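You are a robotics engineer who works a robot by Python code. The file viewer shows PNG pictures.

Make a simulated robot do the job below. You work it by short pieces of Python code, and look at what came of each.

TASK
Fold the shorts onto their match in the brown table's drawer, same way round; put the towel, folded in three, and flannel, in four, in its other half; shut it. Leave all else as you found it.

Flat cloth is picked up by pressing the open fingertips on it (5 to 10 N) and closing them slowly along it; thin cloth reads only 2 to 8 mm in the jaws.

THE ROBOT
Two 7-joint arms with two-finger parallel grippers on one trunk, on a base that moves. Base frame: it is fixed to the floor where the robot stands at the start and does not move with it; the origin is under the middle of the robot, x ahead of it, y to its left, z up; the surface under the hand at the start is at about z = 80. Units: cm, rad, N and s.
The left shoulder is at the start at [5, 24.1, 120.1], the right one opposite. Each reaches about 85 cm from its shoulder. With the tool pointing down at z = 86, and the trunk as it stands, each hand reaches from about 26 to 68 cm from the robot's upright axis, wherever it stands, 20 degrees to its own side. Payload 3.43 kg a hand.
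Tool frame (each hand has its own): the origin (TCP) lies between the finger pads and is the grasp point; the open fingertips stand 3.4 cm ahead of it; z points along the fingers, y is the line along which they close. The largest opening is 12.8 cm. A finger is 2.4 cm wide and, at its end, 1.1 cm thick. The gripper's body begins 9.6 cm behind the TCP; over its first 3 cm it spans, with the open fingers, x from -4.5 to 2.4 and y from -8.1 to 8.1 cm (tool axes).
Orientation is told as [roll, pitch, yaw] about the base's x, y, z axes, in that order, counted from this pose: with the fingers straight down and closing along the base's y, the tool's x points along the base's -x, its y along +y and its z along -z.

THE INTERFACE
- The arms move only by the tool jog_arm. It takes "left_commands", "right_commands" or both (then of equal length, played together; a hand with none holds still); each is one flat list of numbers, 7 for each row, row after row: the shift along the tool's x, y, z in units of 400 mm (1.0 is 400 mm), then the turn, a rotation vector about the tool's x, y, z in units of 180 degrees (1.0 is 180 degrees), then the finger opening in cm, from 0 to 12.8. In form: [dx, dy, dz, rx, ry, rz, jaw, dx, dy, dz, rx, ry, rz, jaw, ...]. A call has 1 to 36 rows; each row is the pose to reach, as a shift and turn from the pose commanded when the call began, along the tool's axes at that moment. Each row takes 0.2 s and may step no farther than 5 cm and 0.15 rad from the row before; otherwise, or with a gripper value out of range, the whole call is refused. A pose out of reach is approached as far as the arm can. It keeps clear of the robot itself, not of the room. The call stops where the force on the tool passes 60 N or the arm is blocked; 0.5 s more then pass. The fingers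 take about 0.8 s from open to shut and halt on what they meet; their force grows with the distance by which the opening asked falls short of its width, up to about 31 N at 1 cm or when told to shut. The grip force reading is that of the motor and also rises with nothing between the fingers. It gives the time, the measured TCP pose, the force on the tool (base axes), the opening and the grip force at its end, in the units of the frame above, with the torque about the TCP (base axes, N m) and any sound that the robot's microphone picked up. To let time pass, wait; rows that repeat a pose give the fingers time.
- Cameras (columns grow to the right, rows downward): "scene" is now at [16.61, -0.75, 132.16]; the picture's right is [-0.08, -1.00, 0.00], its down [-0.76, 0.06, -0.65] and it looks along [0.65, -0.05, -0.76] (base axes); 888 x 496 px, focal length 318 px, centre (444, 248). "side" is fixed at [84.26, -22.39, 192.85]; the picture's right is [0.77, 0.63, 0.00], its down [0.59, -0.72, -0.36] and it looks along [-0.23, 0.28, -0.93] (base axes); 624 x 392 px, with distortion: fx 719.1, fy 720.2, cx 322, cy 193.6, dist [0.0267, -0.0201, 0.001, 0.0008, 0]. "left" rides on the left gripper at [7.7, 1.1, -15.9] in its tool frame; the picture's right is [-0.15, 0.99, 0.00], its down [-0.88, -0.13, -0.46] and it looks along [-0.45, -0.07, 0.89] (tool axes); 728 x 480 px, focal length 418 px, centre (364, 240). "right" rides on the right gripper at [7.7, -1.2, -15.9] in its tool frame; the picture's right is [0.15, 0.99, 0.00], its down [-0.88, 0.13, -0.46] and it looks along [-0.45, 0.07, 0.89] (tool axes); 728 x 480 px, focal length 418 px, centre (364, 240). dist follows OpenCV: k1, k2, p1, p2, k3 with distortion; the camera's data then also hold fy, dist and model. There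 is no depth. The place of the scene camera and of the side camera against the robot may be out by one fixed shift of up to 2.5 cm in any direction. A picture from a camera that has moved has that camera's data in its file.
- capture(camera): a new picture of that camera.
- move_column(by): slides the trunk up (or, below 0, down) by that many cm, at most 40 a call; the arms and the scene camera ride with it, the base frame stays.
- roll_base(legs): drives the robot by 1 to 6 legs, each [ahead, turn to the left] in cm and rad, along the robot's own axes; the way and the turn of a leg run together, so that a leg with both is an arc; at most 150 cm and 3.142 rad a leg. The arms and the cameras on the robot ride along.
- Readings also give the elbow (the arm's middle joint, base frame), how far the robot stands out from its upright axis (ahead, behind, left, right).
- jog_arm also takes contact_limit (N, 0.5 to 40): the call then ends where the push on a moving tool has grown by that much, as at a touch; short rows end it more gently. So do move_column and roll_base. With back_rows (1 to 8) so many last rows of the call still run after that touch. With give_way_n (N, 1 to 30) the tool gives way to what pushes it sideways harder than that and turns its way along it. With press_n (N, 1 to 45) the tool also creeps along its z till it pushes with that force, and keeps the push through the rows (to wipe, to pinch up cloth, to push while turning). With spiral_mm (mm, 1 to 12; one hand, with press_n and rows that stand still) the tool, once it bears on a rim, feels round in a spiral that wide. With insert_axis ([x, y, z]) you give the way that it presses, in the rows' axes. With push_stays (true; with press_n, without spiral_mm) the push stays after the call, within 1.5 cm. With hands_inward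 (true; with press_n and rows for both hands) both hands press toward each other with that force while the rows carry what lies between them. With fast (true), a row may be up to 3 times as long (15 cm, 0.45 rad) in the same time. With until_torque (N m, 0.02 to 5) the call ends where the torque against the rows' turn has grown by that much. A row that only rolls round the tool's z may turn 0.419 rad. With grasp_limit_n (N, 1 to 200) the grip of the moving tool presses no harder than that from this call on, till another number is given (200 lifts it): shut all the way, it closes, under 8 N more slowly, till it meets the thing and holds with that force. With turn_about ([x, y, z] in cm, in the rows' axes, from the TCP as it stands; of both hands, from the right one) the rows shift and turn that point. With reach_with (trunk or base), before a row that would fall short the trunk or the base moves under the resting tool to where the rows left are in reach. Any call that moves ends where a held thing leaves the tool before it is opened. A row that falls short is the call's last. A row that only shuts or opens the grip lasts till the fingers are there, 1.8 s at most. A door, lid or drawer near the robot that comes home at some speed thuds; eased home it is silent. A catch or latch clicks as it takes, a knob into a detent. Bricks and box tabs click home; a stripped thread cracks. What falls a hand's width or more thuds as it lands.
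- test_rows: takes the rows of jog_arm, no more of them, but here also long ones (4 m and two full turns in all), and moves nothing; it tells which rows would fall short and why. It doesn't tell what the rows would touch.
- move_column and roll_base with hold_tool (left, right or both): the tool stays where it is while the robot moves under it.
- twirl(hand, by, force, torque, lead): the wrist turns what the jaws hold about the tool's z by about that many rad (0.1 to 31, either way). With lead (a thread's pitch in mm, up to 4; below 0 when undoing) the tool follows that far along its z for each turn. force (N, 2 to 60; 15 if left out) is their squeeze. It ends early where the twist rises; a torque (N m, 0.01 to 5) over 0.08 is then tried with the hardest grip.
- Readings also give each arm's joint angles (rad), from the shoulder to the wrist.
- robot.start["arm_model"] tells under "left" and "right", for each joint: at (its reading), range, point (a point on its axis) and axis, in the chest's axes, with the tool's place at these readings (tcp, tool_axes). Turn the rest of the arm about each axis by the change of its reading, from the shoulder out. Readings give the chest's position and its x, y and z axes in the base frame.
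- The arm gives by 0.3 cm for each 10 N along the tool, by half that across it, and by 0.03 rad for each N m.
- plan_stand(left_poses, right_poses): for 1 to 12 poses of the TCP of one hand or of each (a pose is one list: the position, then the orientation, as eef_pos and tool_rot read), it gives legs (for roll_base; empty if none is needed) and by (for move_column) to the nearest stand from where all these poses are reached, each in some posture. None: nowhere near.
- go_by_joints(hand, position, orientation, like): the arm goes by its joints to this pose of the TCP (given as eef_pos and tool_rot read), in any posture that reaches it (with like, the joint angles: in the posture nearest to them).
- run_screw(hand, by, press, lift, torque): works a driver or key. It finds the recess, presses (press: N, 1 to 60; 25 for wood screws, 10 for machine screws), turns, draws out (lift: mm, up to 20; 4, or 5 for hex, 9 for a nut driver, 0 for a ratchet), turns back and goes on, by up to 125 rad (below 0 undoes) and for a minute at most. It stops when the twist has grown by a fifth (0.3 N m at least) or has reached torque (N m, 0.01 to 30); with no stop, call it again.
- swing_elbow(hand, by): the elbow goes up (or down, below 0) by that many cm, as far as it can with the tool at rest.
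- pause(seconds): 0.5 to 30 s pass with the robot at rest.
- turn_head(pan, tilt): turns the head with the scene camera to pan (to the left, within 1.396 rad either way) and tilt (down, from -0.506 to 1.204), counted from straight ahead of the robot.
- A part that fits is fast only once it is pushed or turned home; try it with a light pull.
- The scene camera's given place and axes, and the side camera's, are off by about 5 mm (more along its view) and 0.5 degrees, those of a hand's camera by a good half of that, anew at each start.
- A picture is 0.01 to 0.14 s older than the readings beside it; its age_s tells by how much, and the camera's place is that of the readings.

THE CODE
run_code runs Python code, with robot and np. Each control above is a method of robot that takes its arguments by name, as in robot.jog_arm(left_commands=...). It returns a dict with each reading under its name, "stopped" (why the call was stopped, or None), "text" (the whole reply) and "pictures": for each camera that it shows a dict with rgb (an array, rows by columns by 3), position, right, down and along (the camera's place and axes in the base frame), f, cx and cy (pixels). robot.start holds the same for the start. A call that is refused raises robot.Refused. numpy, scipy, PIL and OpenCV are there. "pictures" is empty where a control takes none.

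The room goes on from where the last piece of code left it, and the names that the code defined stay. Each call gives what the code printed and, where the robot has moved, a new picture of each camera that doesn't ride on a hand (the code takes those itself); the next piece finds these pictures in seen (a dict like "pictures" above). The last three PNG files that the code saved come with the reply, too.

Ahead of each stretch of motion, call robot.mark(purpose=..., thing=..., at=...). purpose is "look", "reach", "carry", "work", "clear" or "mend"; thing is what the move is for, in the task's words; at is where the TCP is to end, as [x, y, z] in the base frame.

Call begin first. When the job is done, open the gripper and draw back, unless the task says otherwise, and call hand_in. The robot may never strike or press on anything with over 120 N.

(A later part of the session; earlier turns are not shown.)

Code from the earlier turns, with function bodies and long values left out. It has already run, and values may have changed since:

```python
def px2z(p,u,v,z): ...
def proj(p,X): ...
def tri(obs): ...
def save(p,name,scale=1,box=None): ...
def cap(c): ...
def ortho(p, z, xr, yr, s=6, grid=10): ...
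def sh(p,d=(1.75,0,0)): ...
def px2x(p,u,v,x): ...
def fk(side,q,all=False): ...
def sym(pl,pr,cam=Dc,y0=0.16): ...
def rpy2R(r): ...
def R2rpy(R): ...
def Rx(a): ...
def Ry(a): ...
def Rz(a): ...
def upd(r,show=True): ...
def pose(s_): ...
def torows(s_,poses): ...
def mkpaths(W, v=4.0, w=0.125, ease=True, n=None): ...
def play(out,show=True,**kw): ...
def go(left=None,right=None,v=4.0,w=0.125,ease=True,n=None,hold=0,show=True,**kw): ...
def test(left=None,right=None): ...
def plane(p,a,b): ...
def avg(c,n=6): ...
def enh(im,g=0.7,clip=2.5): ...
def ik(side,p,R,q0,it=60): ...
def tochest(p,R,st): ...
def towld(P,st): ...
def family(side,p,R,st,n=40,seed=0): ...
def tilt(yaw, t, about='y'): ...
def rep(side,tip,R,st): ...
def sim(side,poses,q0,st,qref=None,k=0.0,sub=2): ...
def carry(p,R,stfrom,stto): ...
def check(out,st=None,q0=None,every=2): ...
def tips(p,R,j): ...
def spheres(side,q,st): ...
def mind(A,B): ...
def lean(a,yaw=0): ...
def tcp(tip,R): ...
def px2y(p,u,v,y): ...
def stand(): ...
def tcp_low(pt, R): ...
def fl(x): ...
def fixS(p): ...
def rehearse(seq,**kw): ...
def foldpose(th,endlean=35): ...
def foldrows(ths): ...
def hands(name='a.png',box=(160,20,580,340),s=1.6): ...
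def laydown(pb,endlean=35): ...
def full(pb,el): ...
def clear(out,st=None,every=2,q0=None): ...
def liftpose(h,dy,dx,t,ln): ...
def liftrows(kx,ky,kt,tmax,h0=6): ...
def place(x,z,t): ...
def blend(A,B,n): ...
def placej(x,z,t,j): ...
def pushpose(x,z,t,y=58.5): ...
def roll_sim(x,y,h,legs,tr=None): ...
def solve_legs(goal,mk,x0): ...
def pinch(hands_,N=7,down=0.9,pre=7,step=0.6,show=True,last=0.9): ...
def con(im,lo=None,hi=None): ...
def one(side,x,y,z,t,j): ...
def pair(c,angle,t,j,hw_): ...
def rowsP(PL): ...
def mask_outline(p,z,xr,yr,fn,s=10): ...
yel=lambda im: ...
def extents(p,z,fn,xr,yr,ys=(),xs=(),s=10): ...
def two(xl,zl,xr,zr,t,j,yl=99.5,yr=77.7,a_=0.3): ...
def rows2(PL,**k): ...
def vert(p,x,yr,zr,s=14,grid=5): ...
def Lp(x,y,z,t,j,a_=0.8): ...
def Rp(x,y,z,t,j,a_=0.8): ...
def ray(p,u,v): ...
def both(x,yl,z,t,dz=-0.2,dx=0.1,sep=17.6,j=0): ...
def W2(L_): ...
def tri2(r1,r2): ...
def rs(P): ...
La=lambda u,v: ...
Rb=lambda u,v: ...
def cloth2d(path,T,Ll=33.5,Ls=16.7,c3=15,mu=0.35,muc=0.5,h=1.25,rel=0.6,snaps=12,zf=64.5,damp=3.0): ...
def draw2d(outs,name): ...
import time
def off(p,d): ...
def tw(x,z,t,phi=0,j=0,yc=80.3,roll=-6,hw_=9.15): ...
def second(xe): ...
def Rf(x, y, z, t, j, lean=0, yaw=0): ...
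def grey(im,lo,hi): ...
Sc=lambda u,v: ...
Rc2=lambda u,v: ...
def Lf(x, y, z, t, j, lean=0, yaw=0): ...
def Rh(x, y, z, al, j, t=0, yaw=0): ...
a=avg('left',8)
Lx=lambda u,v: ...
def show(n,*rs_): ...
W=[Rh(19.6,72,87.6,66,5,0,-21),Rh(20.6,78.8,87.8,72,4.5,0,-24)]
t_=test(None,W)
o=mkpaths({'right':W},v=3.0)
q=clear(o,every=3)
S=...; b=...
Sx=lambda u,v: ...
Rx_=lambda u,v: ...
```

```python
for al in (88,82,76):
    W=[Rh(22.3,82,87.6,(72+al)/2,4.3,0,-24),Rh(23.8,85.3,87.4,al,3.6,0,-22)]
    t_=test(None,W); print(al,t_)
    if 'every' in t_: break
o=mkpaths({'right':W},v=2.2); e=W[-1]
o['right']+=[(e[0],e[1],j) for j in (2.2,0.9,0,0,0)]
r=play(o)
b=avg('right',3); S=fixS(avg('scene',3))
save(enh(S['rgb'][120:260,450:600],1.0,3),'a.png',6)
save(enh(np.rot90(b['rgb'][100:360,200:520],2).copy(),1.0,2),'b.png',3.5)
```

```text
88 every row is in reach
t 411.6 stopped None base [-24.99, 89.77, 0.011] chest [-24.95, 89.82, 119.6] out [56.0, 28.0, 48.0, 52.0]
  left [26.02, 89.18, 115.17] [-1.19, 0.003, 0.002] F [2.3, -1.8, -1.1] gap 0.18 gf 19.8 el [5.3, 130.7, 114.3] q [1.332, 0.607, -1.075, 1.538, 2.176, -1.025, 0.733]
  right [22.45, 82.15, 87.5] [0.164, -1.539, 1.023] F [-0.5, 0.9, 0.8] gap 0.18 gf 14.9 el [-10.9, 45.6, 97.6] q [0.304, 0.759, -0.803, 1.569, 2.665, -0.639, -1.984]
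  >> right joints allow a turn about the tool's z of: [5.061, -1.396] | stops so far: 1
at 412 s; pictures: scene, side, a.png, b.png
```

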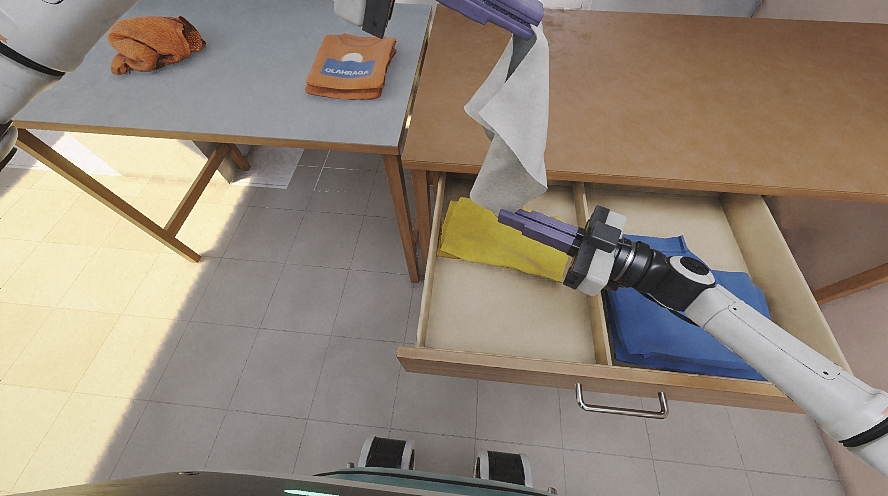

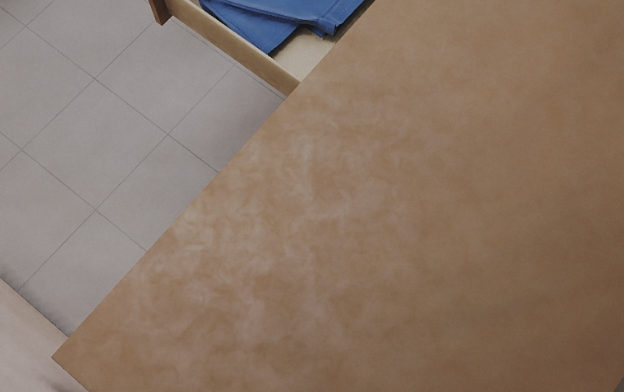

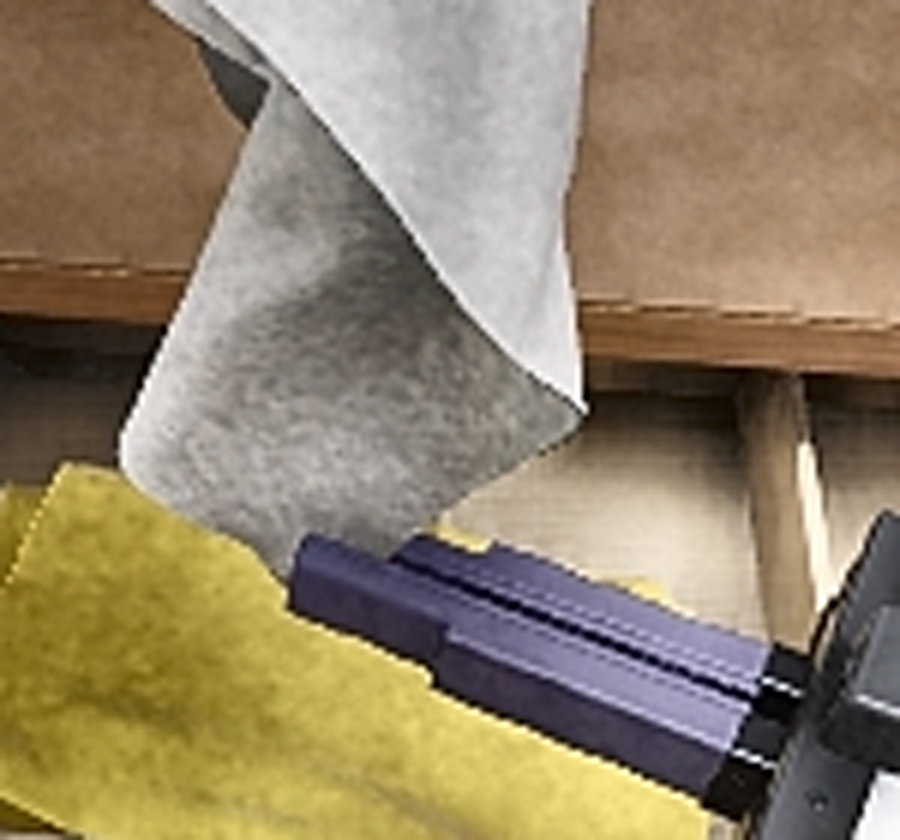

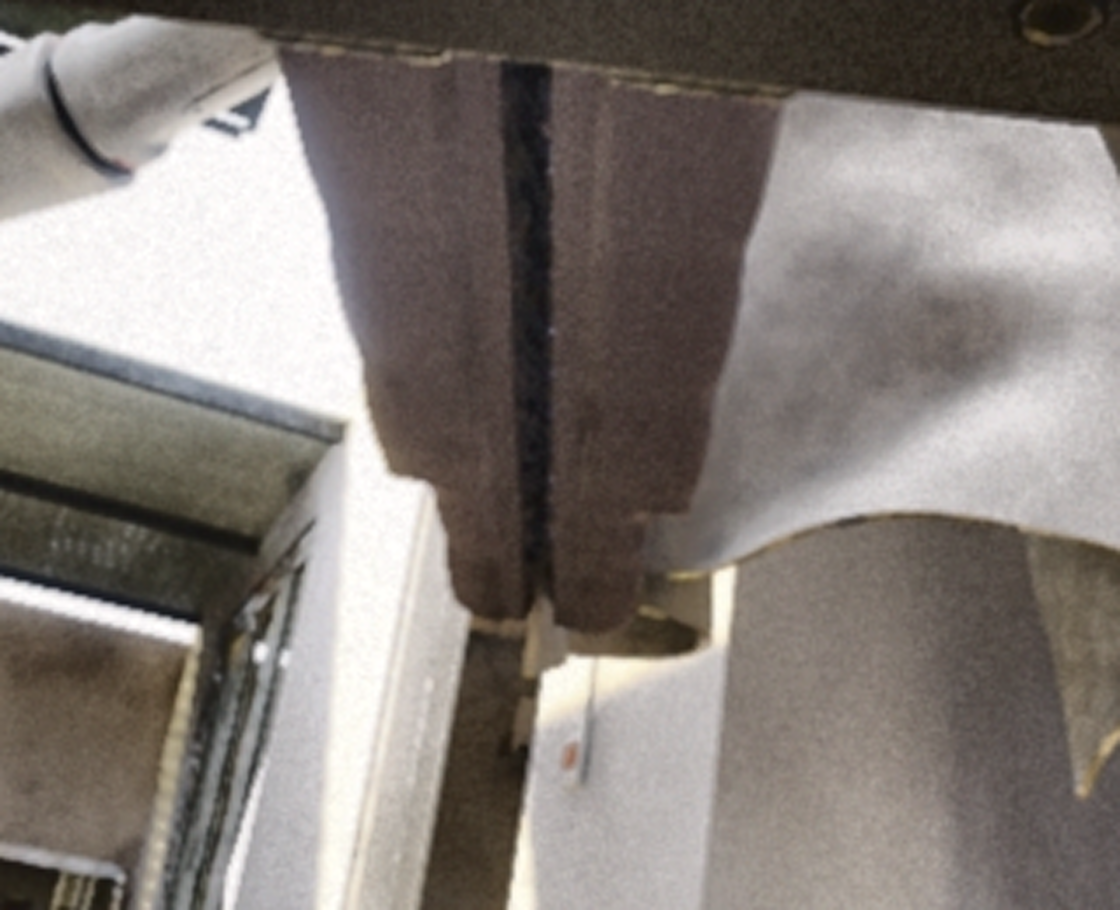

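```python
W={'left':[Lf(28,90,107,0,0,-60),Lf(31.5,91.5,95,0,0,-48),Lf(35,90.6,87.5,0,0,-42)],
   'right':[Rh(26,74,91,60,0,0,-15),Rh(30.5,68.3,96.5,25,0,3,-6),Rh(35,67.8,97.8,-6,0,8,0)]}
t_=test(W['left'],W['right']); print(t_); o=mkpaths(W,v=3.0); q=clear(o,every=3); print(q)
print(np.round([np.linalg.norm((l[0]+3.4*l[1][:,2])-(r_[0]+3.4*r_[1][:,2])) for l,r_ in zip(o['left'],o['right'])],1))
if 'every' in t_:
    r=play(o); time.sleep(2.5)
    a=cap('left'); b=cap('right'); S=fixS(cap('scene'))
    save(np.hstack([a['rgb'][0:400,140:640],b['rgb'][0:400,140:640]]),'a.png',1.4)
    save(vert(S,35,(58,102),(62,104),18),'b.png')
```

```text
every row is in reach
0 L [ 26.17  89.64 114.69] el [  5.29 130.89 114.25] e0.0 | R [22.66 80.84 87.96] el [-10.53  44.37  99.02] e0.0 gap 22.8 wall 38.4
3 L [ 27.46  92.41 110.48] el [  4.82 131.48 113.89] e0.0 | R [24.47 72.88 91.41] el [ -7.96  39.35 108.2 ] e0.0 gap 20.9 wall 33.4
6 L [ 29.2   93.55 104.56] el [  5.26 130.54 113.11] e0.0 | R [26.95 68.84 95.6 ] el [ -4.42  39.52 113.01] e0.0 gap 19.6 wall 33.5
9 L [31.32 94.02 97.74] el [  6.29 128.32 112.03] e0.0 | R [29.94 66.91 99.43] el [  1.06  42.83 116.65] e0.0 gap 20.8 wall 36.8
12 L [33.53 93.6  92.65] el [  7.5  125.08 111.  ] e0.0 | R [ 32.76  67.18 100.82] el [  5.56  47.66 119.75] e0.0 gap 22.0 wall 41.7
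15 L [35.   92.88 90.03] el [  8.35 122.25 110.63] e0.0 | R [ 34.53  68.15 101.15] el [  8.01  51.78 121.27] e0.0 gap 20.0 wall 45.8
{'left': array([ 1.25,  0.32, -1.32,  0.89,  1.93, -1.16,  0.36]), 'right': array([ 1.63,  0.54, -1.51,  1.28,  1.42, -1.64, -0.85])}
[25.9 24.7 23.8 23.3 22.7 22.1 21.7 21.8 22.4 23.1 23.7 24.3 24.8 25.  25.  25. ]
t 415.3 stopped None base [-24.99, 89.77, 0.011] chest [-24.95, 89.81, 119.6] out [65.0, 28.0, 39.0, 45.0]
  left [35.05, 92.86, 90.04] [-0.733, -0.007, -0.003] F [1.0, -0.3, 0.2] gap 0.18 gf 19.2 el [8.3, 122.1, 110.6] q [1.253, 0.312, -1.323, 0.885, 1.925, -1.159, 0.351]
  right [34.48, 68.06, 101.25] [-0.147, 0.105, 1.567] F [-0.1, -0.8, -1.1] gap 0.18 gf 14.4 el [8.1, 51.6, 120.0] q [1.574, 0.552, -1.415, 1.295, 1.353, -1.686, -0.843]
  >> left joints allow a turn about the tool's z of: [3.316, -2.793] | right joints allow a turn about the tool's z of: [4.014, -2.094] | stops so far: 1
at 417 s; pictures: scene, side, a.png, b.png
```

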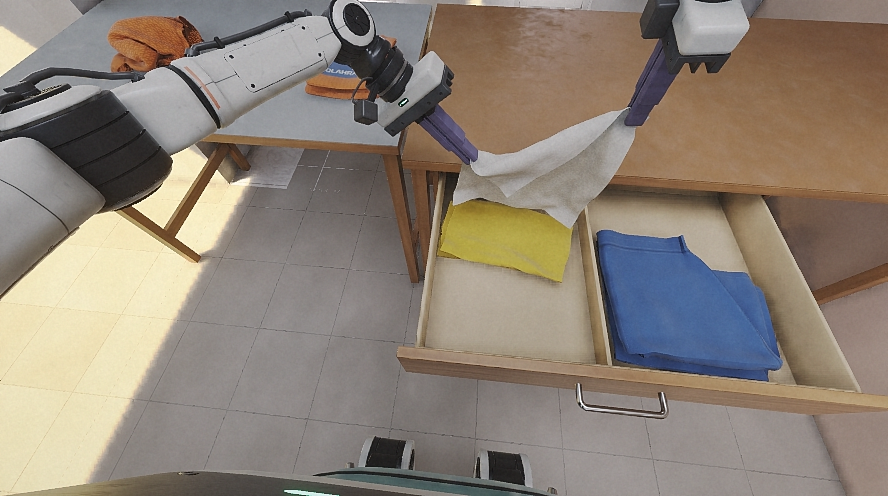

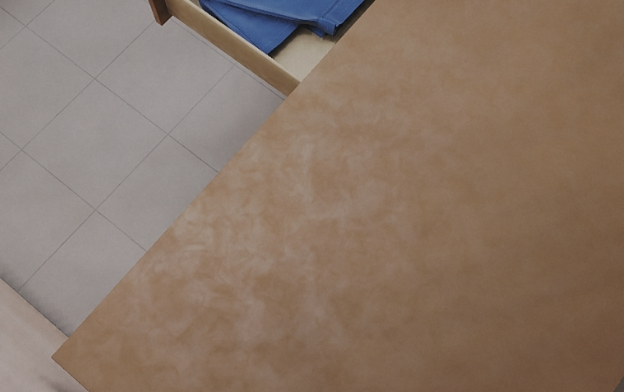

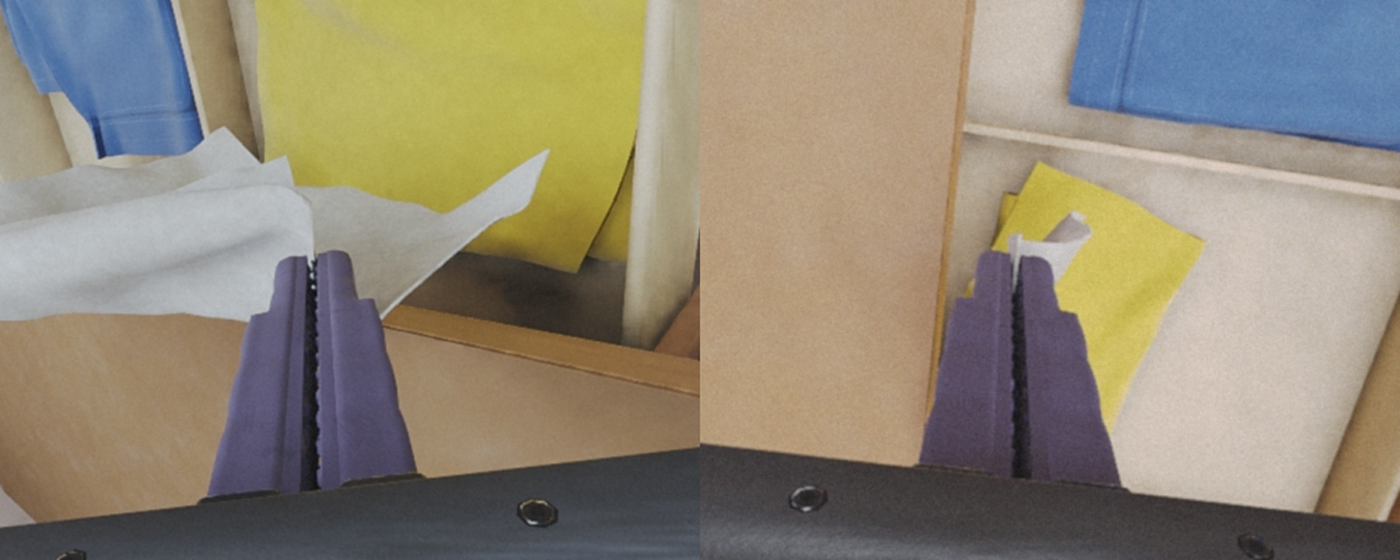

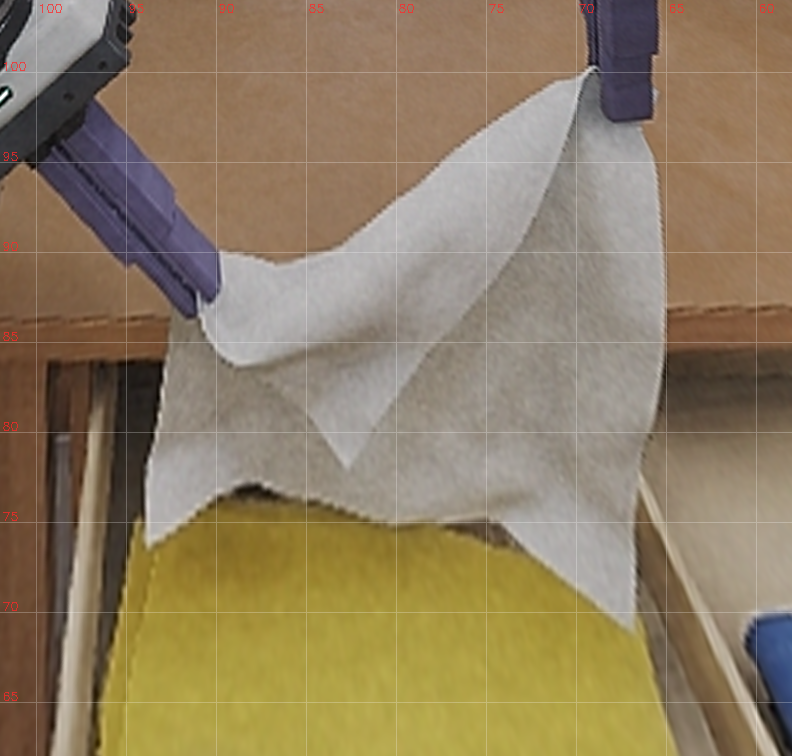

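```python
W={'left':[Lf(34,90.6,82.8,0,0,-38),Lf(25.5,90.7,76.3,0,0,-35),Lf(18.5,90.8,72.8,0,0,-33),Lf(17.0,90.8,72,0,0,-33)],
   'right':[Rh(34,67.8,93.1,-6,0,10,0),Rh(24,67.8,86.3,-6,0,14,0),Rh(12.8,67.8,77.5,-4,0,10,0),Rh(7.6,67.8,69.6,-2,0,4,0)]}
t_=test(W['left'],W['right']); print(t_); o=mkpaths(W,v=2.6); q=clear(o,every=3); print(q)
print(np.round([np.linalg.norm((l[0]+3.4*l[1][:,2])-(r_[0]+3.4*r_[1][:,2])) for l,r_ in zip(o['left'],o['right'])],1))
if 'every' in t_:
    r=play(o); time.sleep(1)
    a=avg('left',2); b=avg('right',2); S=fixS(avg('scene',3))
    save(np.hstack([a['rgb'][0:400,40:640],b['rgb'][0:400,0:600]]),'a.png',1.2)
    save(np.hstack([ortho(p_,66,(0,44),(58,100),11,5) for p_ in (S,a,b)]),'b.png')
```

```text
every row is in reach
0 L [34.94 92.82 89.  ] el [  8.33 122.01 110.33] e0.0 | R [ 34.39  68.08 100.16] el [  7.9   51.47 119.48] e0.0 gap 19.9 wall 45.5
3 L [32.32 92.67 83.33] el [  7.4  122.59 108.27] e0.0 | R [31.54 68.15 94.28] el [  6.22  48.86 116.64] e0.0 gap 18.8 wall 42.9
6 L [26.46 92.65 79.62] el [  5.32 126.17 106.79] e0.0 | R [24.46 68.15 90.41] el [  3.02  45.09 114.84] e0.0 gap 18.6 wall 39.1
9 L [21.94 92.65 77.25] el [  3.94 128.1  106.1 ] e0.0 | R [18.18 68.11 86.05] el [  0.6   43.16 113.04] e0.0 gap 18.1 wall 37.2
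12 L [18.62 92.65 75.71] el [  3.07 129.14 105.71] e0.0 | R [12.52 68.04 81.19] el [ -1.47  42.08 111.07] e0.0 gap 17.5 wall 36.1
15 L [17.16 92.65 74.95] el [  2.6  129.56 105.4 ] e0.0 | R [ 8.35 67.95 75.03] el [ -2.74  42.11 108.71] e0.0 gap 17.7 wall 36.1
17 L [17.   92.65 74.85] el [  2.55 129.6  105.35] e0.0 | R [ 7.36 67.92 72.99] el [ -2.98  42.31 107.92] e0.0 gap 18.1 wall 36.3
{'left': array([ 1.02,  0.58, -1.63,  1.59,  1.46, -0.75,  0.88]), 'right': array([ 0.97,  0.93, -1.73,  2.08,  0.83, -1.24, -0.24])}
[25.1 25.  25.  25.1 25.1 25.2 25.1 24.9 24.8 24.6 24.4 24.3 24.2 24.1 24.2 24.5 24.8 25. ]
t 421.1 stopped None base [-24.99, 89.77, 0.011] chest [-24.96, 89.81, 119.51] out [47.0, 28.0, 46.0, 54.0]
  left [16.99, 92.66, 74.94] [-0.578, 0.002, -0.003] F [1.5, 0.1, 0.5] gap 0.18 gf 18.6 el [2.5, 129.6, 105.3] q [1.021, 0.578, -1.623, 1.585, 1.47, -0.757, 0.867]
  right [7.27, 67.87, 73.05] [-0.066, 0.037, 1.574] F [1.0, 0.4, 1.3] gap 0.18 gf 14.8 el [-2.9, 42.3, 108.0] q [0.974, 0.935, -1.735, 2.084, 0.833, -1.239, -0.236]
  >> left joints allow a turn about the tool's z of: [3.84, -2.094] | right joints allow a turn about the tool's z of: [4.538, -3.142] | stops so far: 1
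at 421 s; pictures: scene, side, a.png, b.png
```

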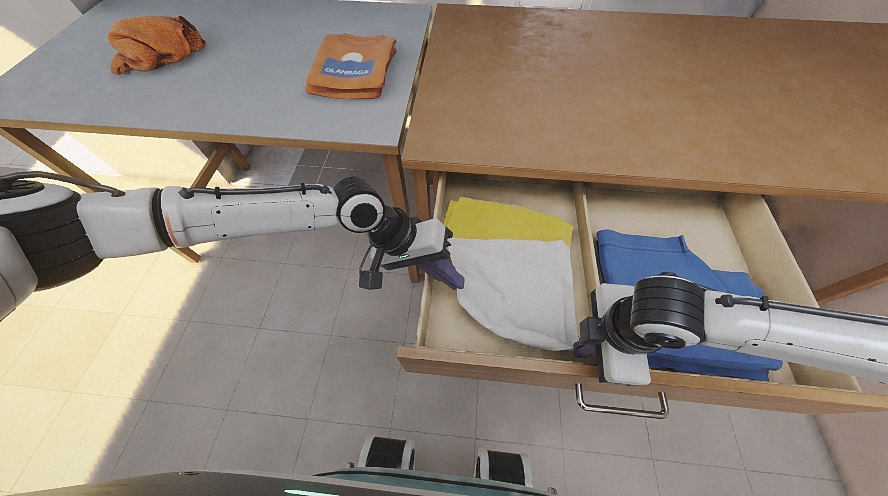

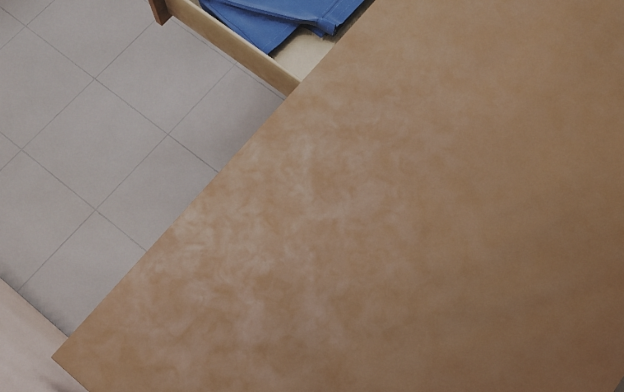

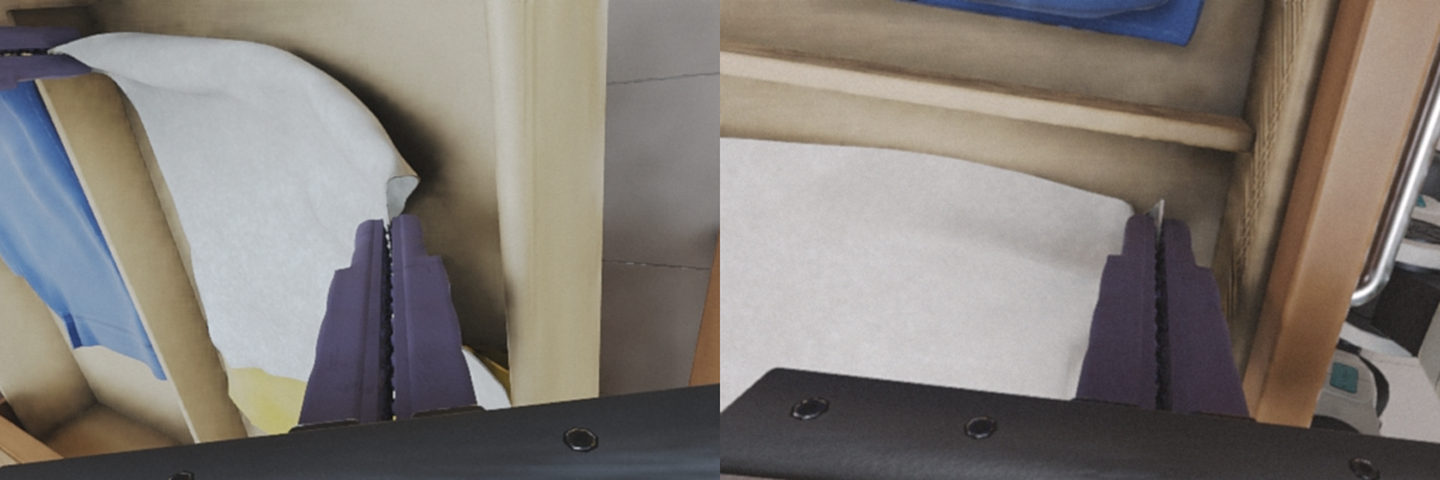

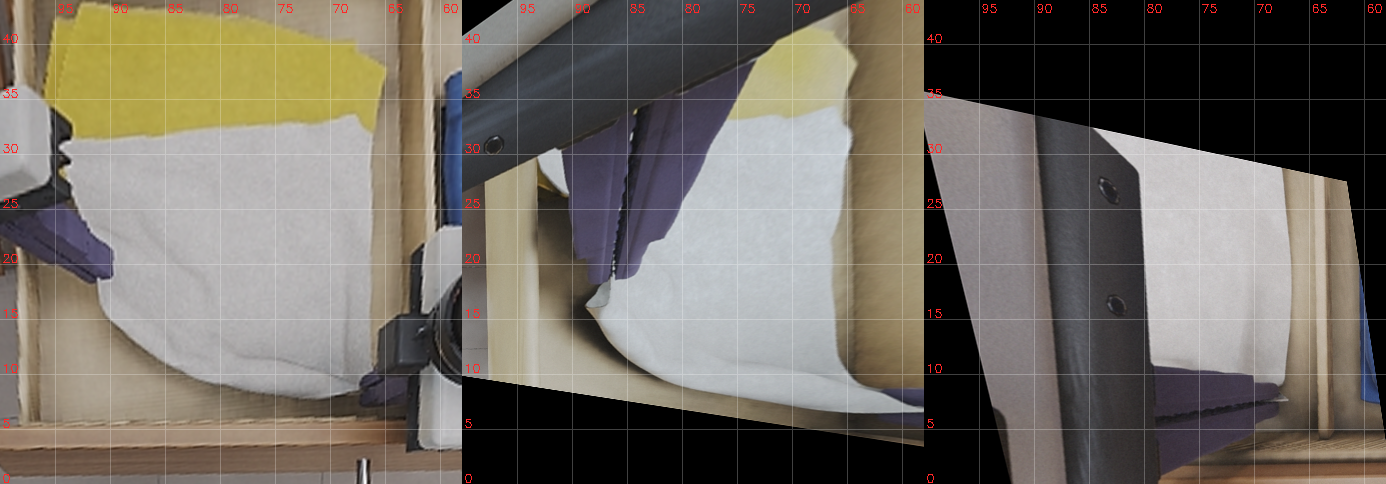

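```python
p_,R_=pose('right')
o=mkpaths({'right':[Rh(8.2,67.8,73.2,-1,2.6,2),Rh(14,68.3,73,0,3.8,0),Rh(19.2,68.8,69.5,0,4.4,0)]},v=3.0)
o['right']=[(p_,R_,2.0)]+o['right']
t_=test(None,o['right']); print(t_); clear(o,every=3)
if 'every' in t_:
    r=play(o); time.sleep(0.5)
    a=avg('left',2); b=avg('right',3); S=fixS(avg('scene',3))
    save(b,'a.png',1.5)
    save(np.hstack([ortho(b,65.7,(0,40),(58,84),20,2),ortho(b,66.9,(0,40),(58,84),20,2)]),'b.png')
```

```text
every row is in reach
0 L  el [  2.62 129.5  105.29] e0.0 | R [ 7.27 67.87 73.05] el [ -2.94  42.28 107.96] e0.0 gap 18.0 wall 36.3
3 L  el [  2.62 129.5  105.29] e0.0 | R [11.15 68.06 76.53] el [ -1.51  42.54 109.73] e0.0 gap 17.4 wall 36.5
6 L  el [  2.62 129.5  105.29] e0.0 | R [18.65 68.74 73.5 ] el [  1.84  46.42 108.21] e0.0 gap 15.9 wall 40.4
7 L  el [  2.62 129.5  105.29] e0.0 | R [19.2 68.8 72.9] el [  2.08  46.88 107.92] e0.0 gap 15.9 wall 40.9
t 423.7 stopped None base [-24.99, 89.77, 0.011] chest [-24.95, 89.82, 119.56] out [50.0, 28.0, 46.0, 50.0]
  left [17.01, 92.66, 74.94] [-0.579, 0.002, -0.004] F [1.4, 0.1, 0.7] gap 0.18 gf 19.4 el [2.5, 129.6, 105.3] q [1.021, 0.576, -1.623, 1.583, 1.47, -0.756, 0.866]
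  right [19.21, 68.78, 72.92] [0.002, -0.004, 1.567] F [-0.7, 0.3, 1.4] gap 4.48 gf 0.1 el [2.2, 46.8, 108.0] q [1.082, 0.735, -1.637, 1.607, 1.176, -1.203, -0.595]
  >> right joints allow a turn about the tool's z of: [4.538, -2.443] | stops so far: 1
at 424 s; pictures: scene, side, a.png, b.png
```

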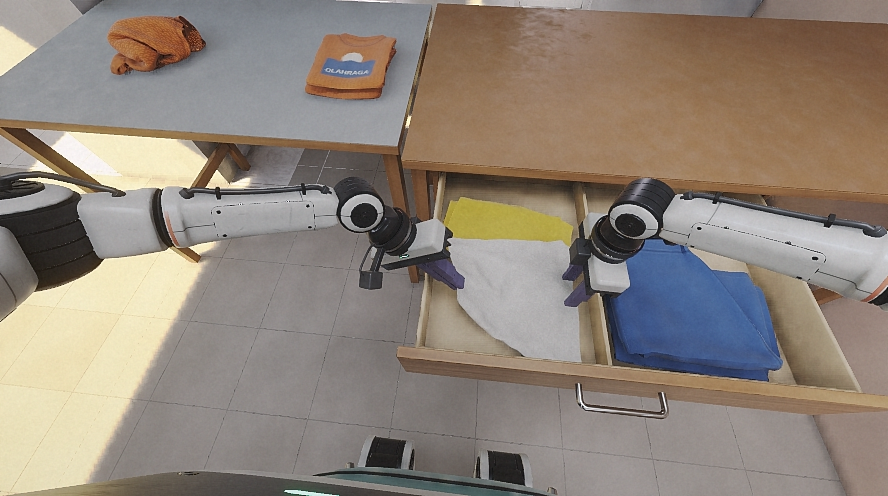

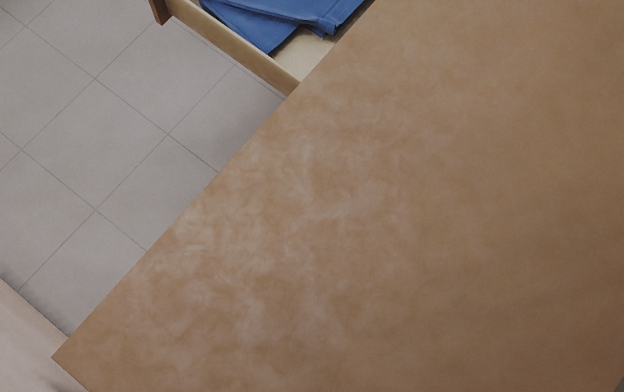

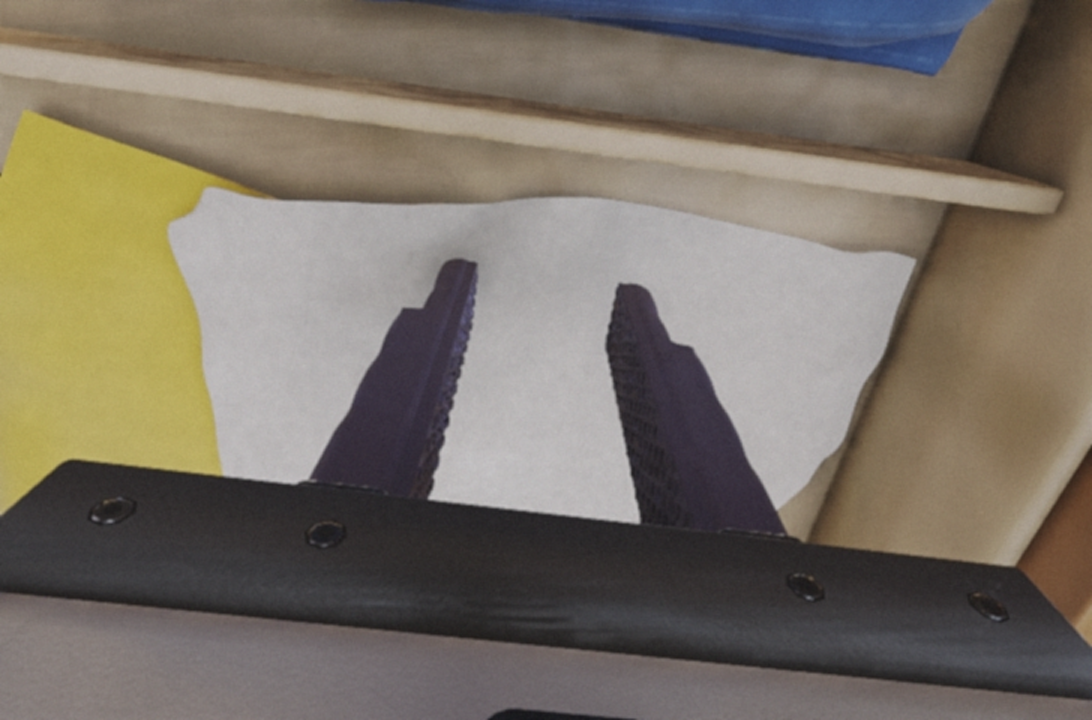

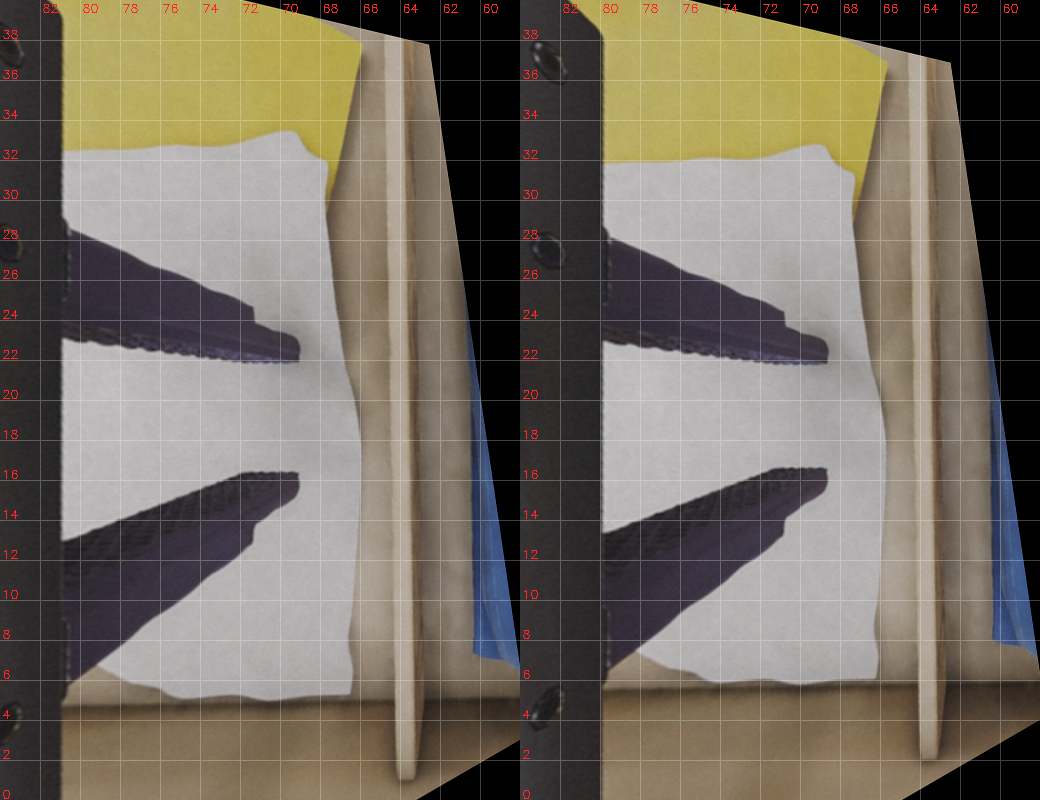

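```python
go(right=[Rh(19.2,69.0,66.9,0,4.4,0)],v=2.0,show=False)
r=pinch(['right'],7,0.9,pre=6,step=0.55,last=0.6)
p_,R_=pose('right'); print('tips',p_+3.4*R_[:,2])
b=avg('right',3); S=fixS(avg('scene',3))
save(b['rgb'][0:380,0:728],'a.png',1.6)
save(ortho(S,66,(0,44),(58,100),16,5),'b.png')
```

```text
t 433.7 stopped None base [-24.99, 89.77, 0.011] chest [-24.99, 89.84, 119.56] out [50.0, 28.0, 46.0, 49.0]
  left [16.99, 92.68, 74.96] [-0.579, 0.002, -0.003] F [1.2, 0.4, 0.8] gap 0.18 gf 19.5 el [2.5, 129.6, 105.3] q [1.021, 0.578, -1.623, 1.583, 1.47, -0.756, 0.866]
  right [19.29, 69.07, 69.26] [-0.009, -0.003, 1.576] F [0.8, 0.6, 6.8] gap 0.26 gf 3.7 el [2.1, 48.1, 106.2] q [1.019, 0.684, -1.648, 1.511, 1.131, -1.131, -0.618]
  >> right joints allow a turn about the tool's z of: [4.538, -2.443] | stops so far: 1
tips [19.32 69.08 65.86]
at 434 s; pictures: scene, side, a.png, b.png
```

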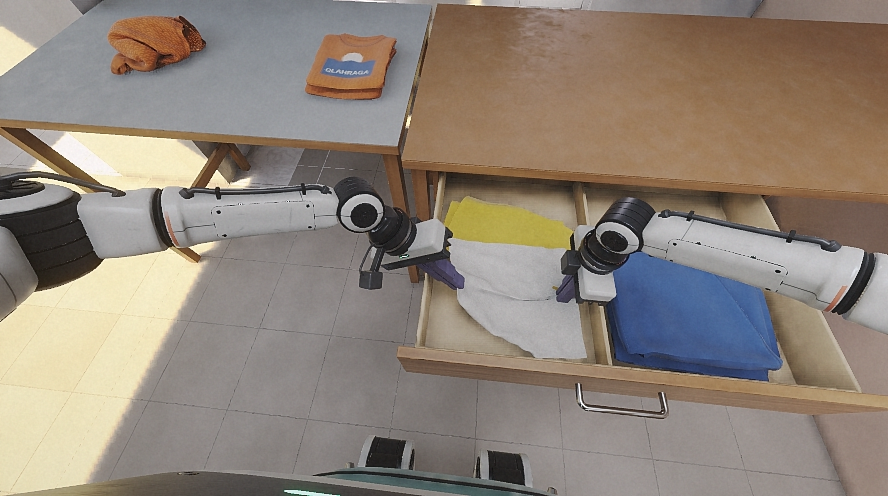

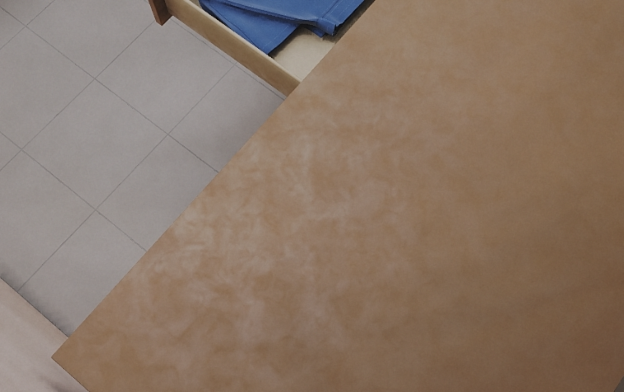

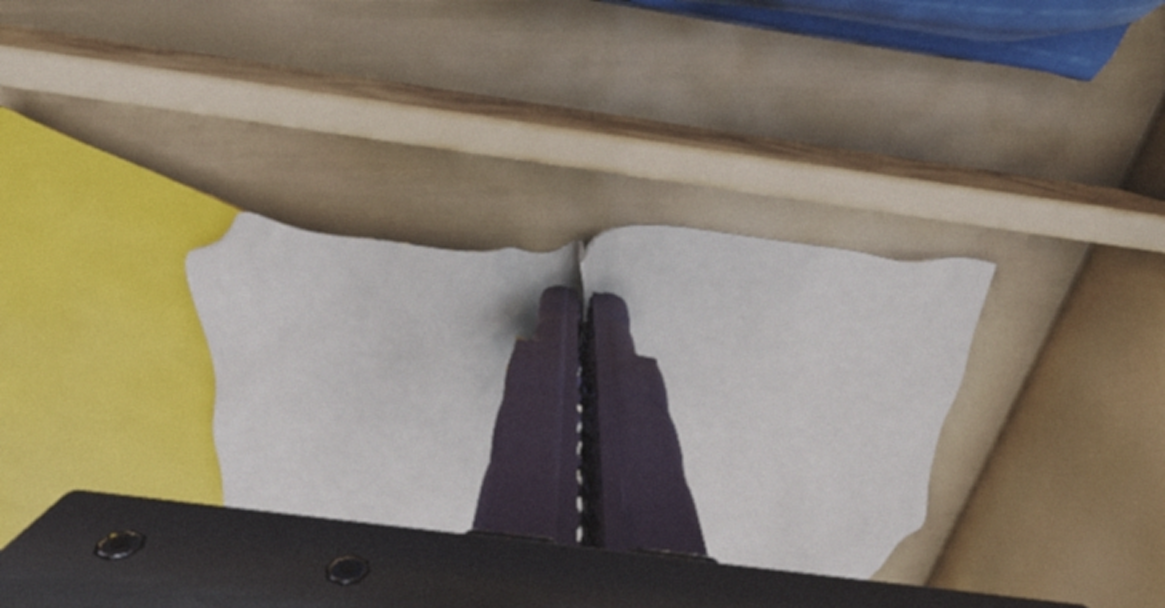

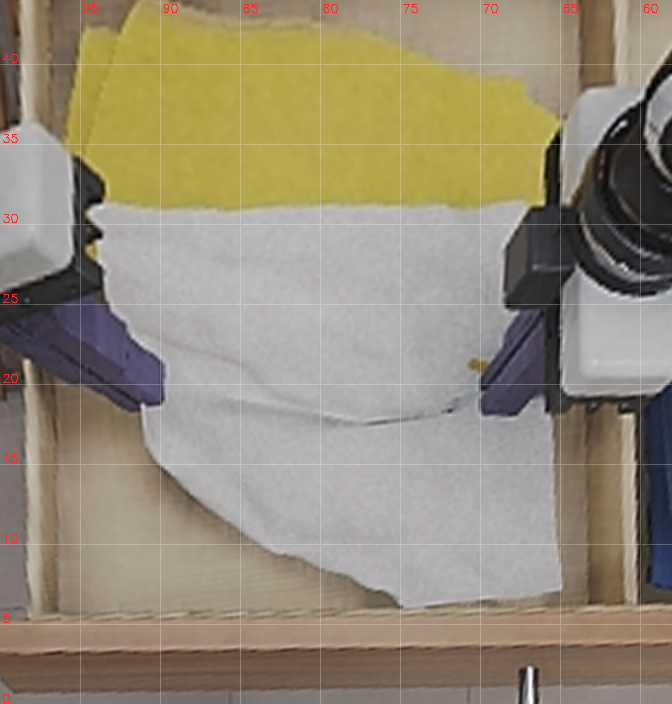

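```python
W={'left':[Lf(16.5,91.2,77,6,0,-35),Lf(13,91.5,84,15,0,-38),Lf(7.5,91.5,84.5,18,0,-36)],
   'right':[Rh(18.3,69.0,74,0,0,0),Rh(14.3,68.9,82.6,0,0,0),Rh(8.8,68.9,83.2,0,0,-2)]}
t_=test(W['left'],W['right']); print(t_); o=mkpaths(W,v=2.4); q=clear(o,every=3)
print(np.round([np.linalg.norm((l[0]+3.4*l[1][:,2])-(r_[0]+3.4*r_[1][:,2])) for l,r_ in zip(o['left'],o['right'])],1))
if 'every' in t_:
    r=play(o); time.sleep(2)
    a=cap('left'); b=cap('right'); S=fixS(cap('scene'))
    save(np.hstack([a['rgb'][0:400,140:640],b['rgb'][0:400,140:640]]),'a.png',1.4)
    save(vert(S,8.5,(58,102),(62,92),20),'b.png')
```

```text
every row is in reach
0 L [16.98 92.74 75.45] el [  2.41 130.   105.57] e0.0 | R [19.27 69.06 70.2 ] el [  2.03  47.8  106.58] e0.0 gap 16.0 wall 41.8
3 L [16.25 93.11 79.37] el [  1.41 132.5  107.15] e0.0 | R [18.41 69.01 76.81] el [  1.73  45.69 109.51] e0.0 gap 16.8 wall 39.7
6 L [13.94 93.45 85.02] el [ -0.57 135.37 108.54] e0.0 | R [16.08 68.92 84.14] el [  0.77  43.5  112.57] e0.0 gap 17.8 wall 37.5
9 L [ 8.82 93.47 87.04] el [ -2.76 136.59 107.34] e0.0 | R [11.15 68.9  86.51] el [ -0.91  41.81 113.52] e0.0 gap 17.9 wall 35.8
11 L [ 6.45 93.4  87.12] el [ -3.37 136.53 106.42] e0.0 | R [ 8.92 68.9  86.6 ] el [ -1.62  41.27 113.54] e0.0 gap 17.7 wall 35.3
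[22.7 22.6 22.5 22.5 22.5 22.6 22.6 22.7 22.7 22.7 22.7 22.7]
t 436.7 stopped None base [-24.99, 89.77, 0.011] chest [-24.95, 89.82, 119.58] out [41.0, 28.0, 52.0, 55.0]
  left [6.47, 93.28, 87.17] [-0.648, -0.25, 0.19] F [2.9, 0.4, 1.0] gap 0.18 gf 19.2 el [-3.3, 136.3, 106.2] q [0.911, 0.853, -1.541, 2.419, 0.578, -0.983, 1.752]
  right [8.9, 69.03, 86.35] [0.042, 0.005, 1.567] F [1.2, -0.6, 0.4] gap 0.26 gf 4.2 el [-1.3, 41.4, 113.2] q [1.227, 0.979, -1.538, 2.203, 1.304, -1.497, -0.321]
  >> left joints allow a turn about the tool's z of: [5.934, -2.269] | right joints allow a turn about the tool's z of: [3.316, -2.618] | stops so far: 1
at 439 s; pictures: scene, side, a.png, b.png
```

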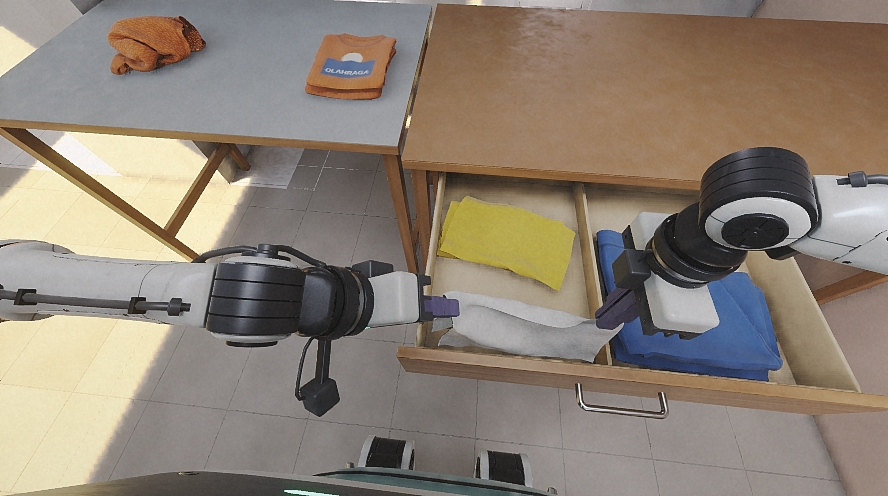

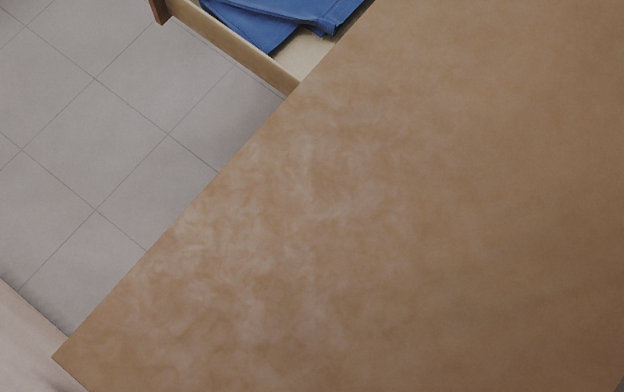

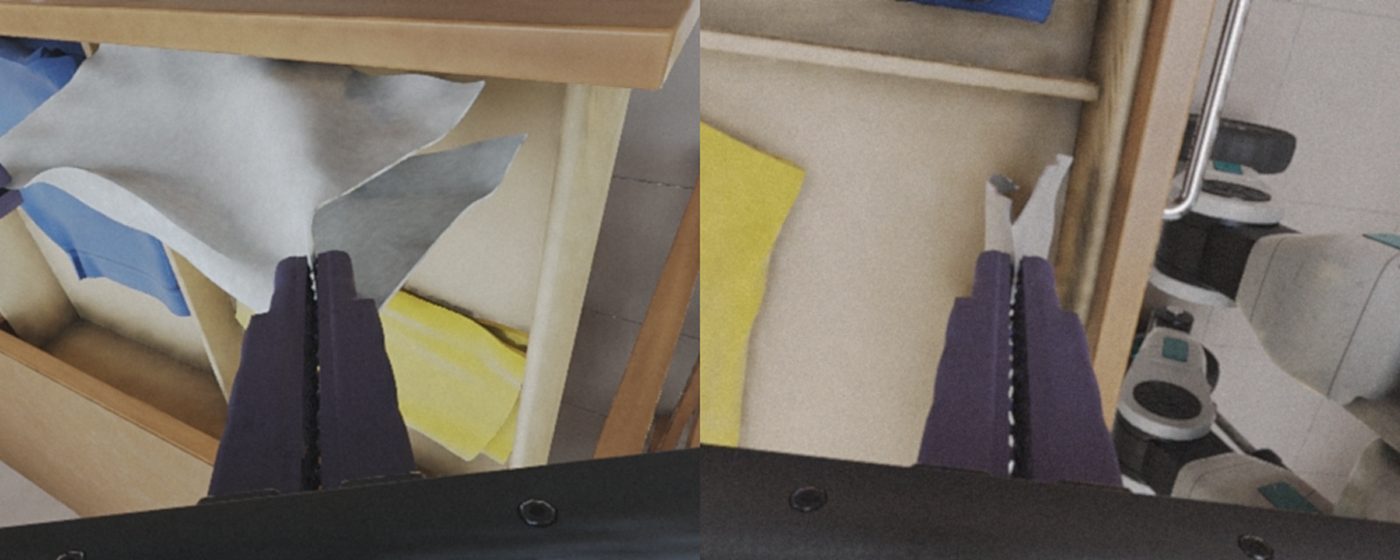

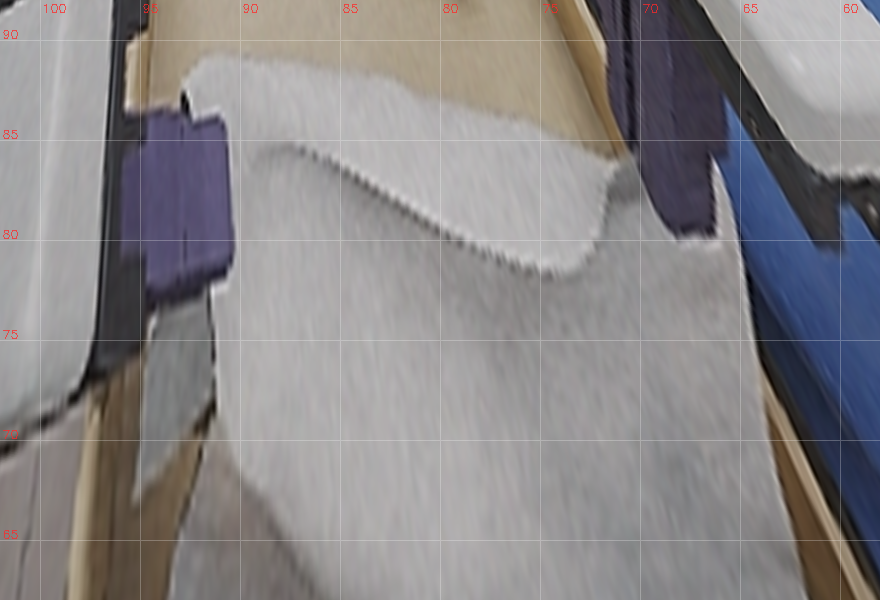

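```python
W={'left':[Lf(7.6,91.2,80.3,16,0,-32),Lf(12.2,91.1,75.2,14,0,-27),Lf(17.5,91.0,70.4,10,0,-22),Lf(20.9,91.0,67.9,6,0,-20)],
   'right':[Rh(8.8,68.3,79.2,0,0,-4),Rh(13.4,68.1,74.4,0,0,-12),Rh(18.7,68.0,70.0,0,0,-23),Rh(22.0,68.0,68.2,0,0,-30)]}
t_=test(W['left'],W['right']); print(t_); o=mkpaths(W,v=1.9); q=clear(o,every=3)
print(np.round([np.linalg.norm((l[0]+3.4*l[1][:,2])-(r_[0]+3.4*r_[1][:,2])) for l,r_ in zip(o['left'],o['right'])],1))
if 'every' in t_:
    r=play(o); time.sleep(0.7)
    a=avg('left',2); b=avg('right',2); S=fixS(avg('scene',3))
    save(np.hstack([a['rgb'][0:400,40:640],b['rgb'][0:400,100:700]]),'a.png',1.2)
    save(np.hstack([ortho(p_,66,(0,44),(58,100),11,5) for p_ in (S,a,b)]),'b.png')
```

```text
right hand would fall short: row 4 (row 4: the arm is stretched; short by 0.5 cm and 0.017 rad; the last pose is in reach with the trunk moved by -15.0 cm; with reach_with the robot looks for a place from which the rows are in reach)
0 L [ 6.48 93.21 86.34] el [ -3.14 136.06 105.94] e0.0 | R [ 8.91 68.85 85.61] el [ -1.52  41.44 112.96] e0.0 gap 17.4 wall 35.4
3 L [ 7.46 92.82 81.43] el [ -1.97 134.07 104.44] e0.0 | R [ 9.87 68.21 81.  ] el [ -1.11  42.29 111.27] e0.0 gap 16.8 wall 36.3
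6 L [11.91 92.56 77.64] el [  0.33 131.6  104.32] e0.0 | R [14.68 68.09 77.23] el [  1.95  45.91 109.43] e0.0 gap 16.0 wall 39.9
9 L [16.08 92.29 74.13] el [  2.6  128.51 104.29] e0.0 | R [19.16 68.   73.7 ] el [  5.22  51.87 107.26] e0.0 gap 15.2 wall 45.9
12 L [20.15 92.16 71.32] el [  4.42 125.04 104.21] e0.0 | R [23.31 68.   71.33] el [  8.    66.9  105.53] e0.1 gap 14.7 wall 56.6
13 L [20.54 92.16 71.08] el [  4.56 124.66 104.18] e0.0 | R [23.7  68.   71.14] el [  8.02  66.3  105.54] e0.6 gap 14.5 wall 56.6
[22.6 22.8 23.  23.  23.  23.  23.  23.  23.  23.  23.  23.  23.  23. ]
at 439 s; pictures: scene, side
```

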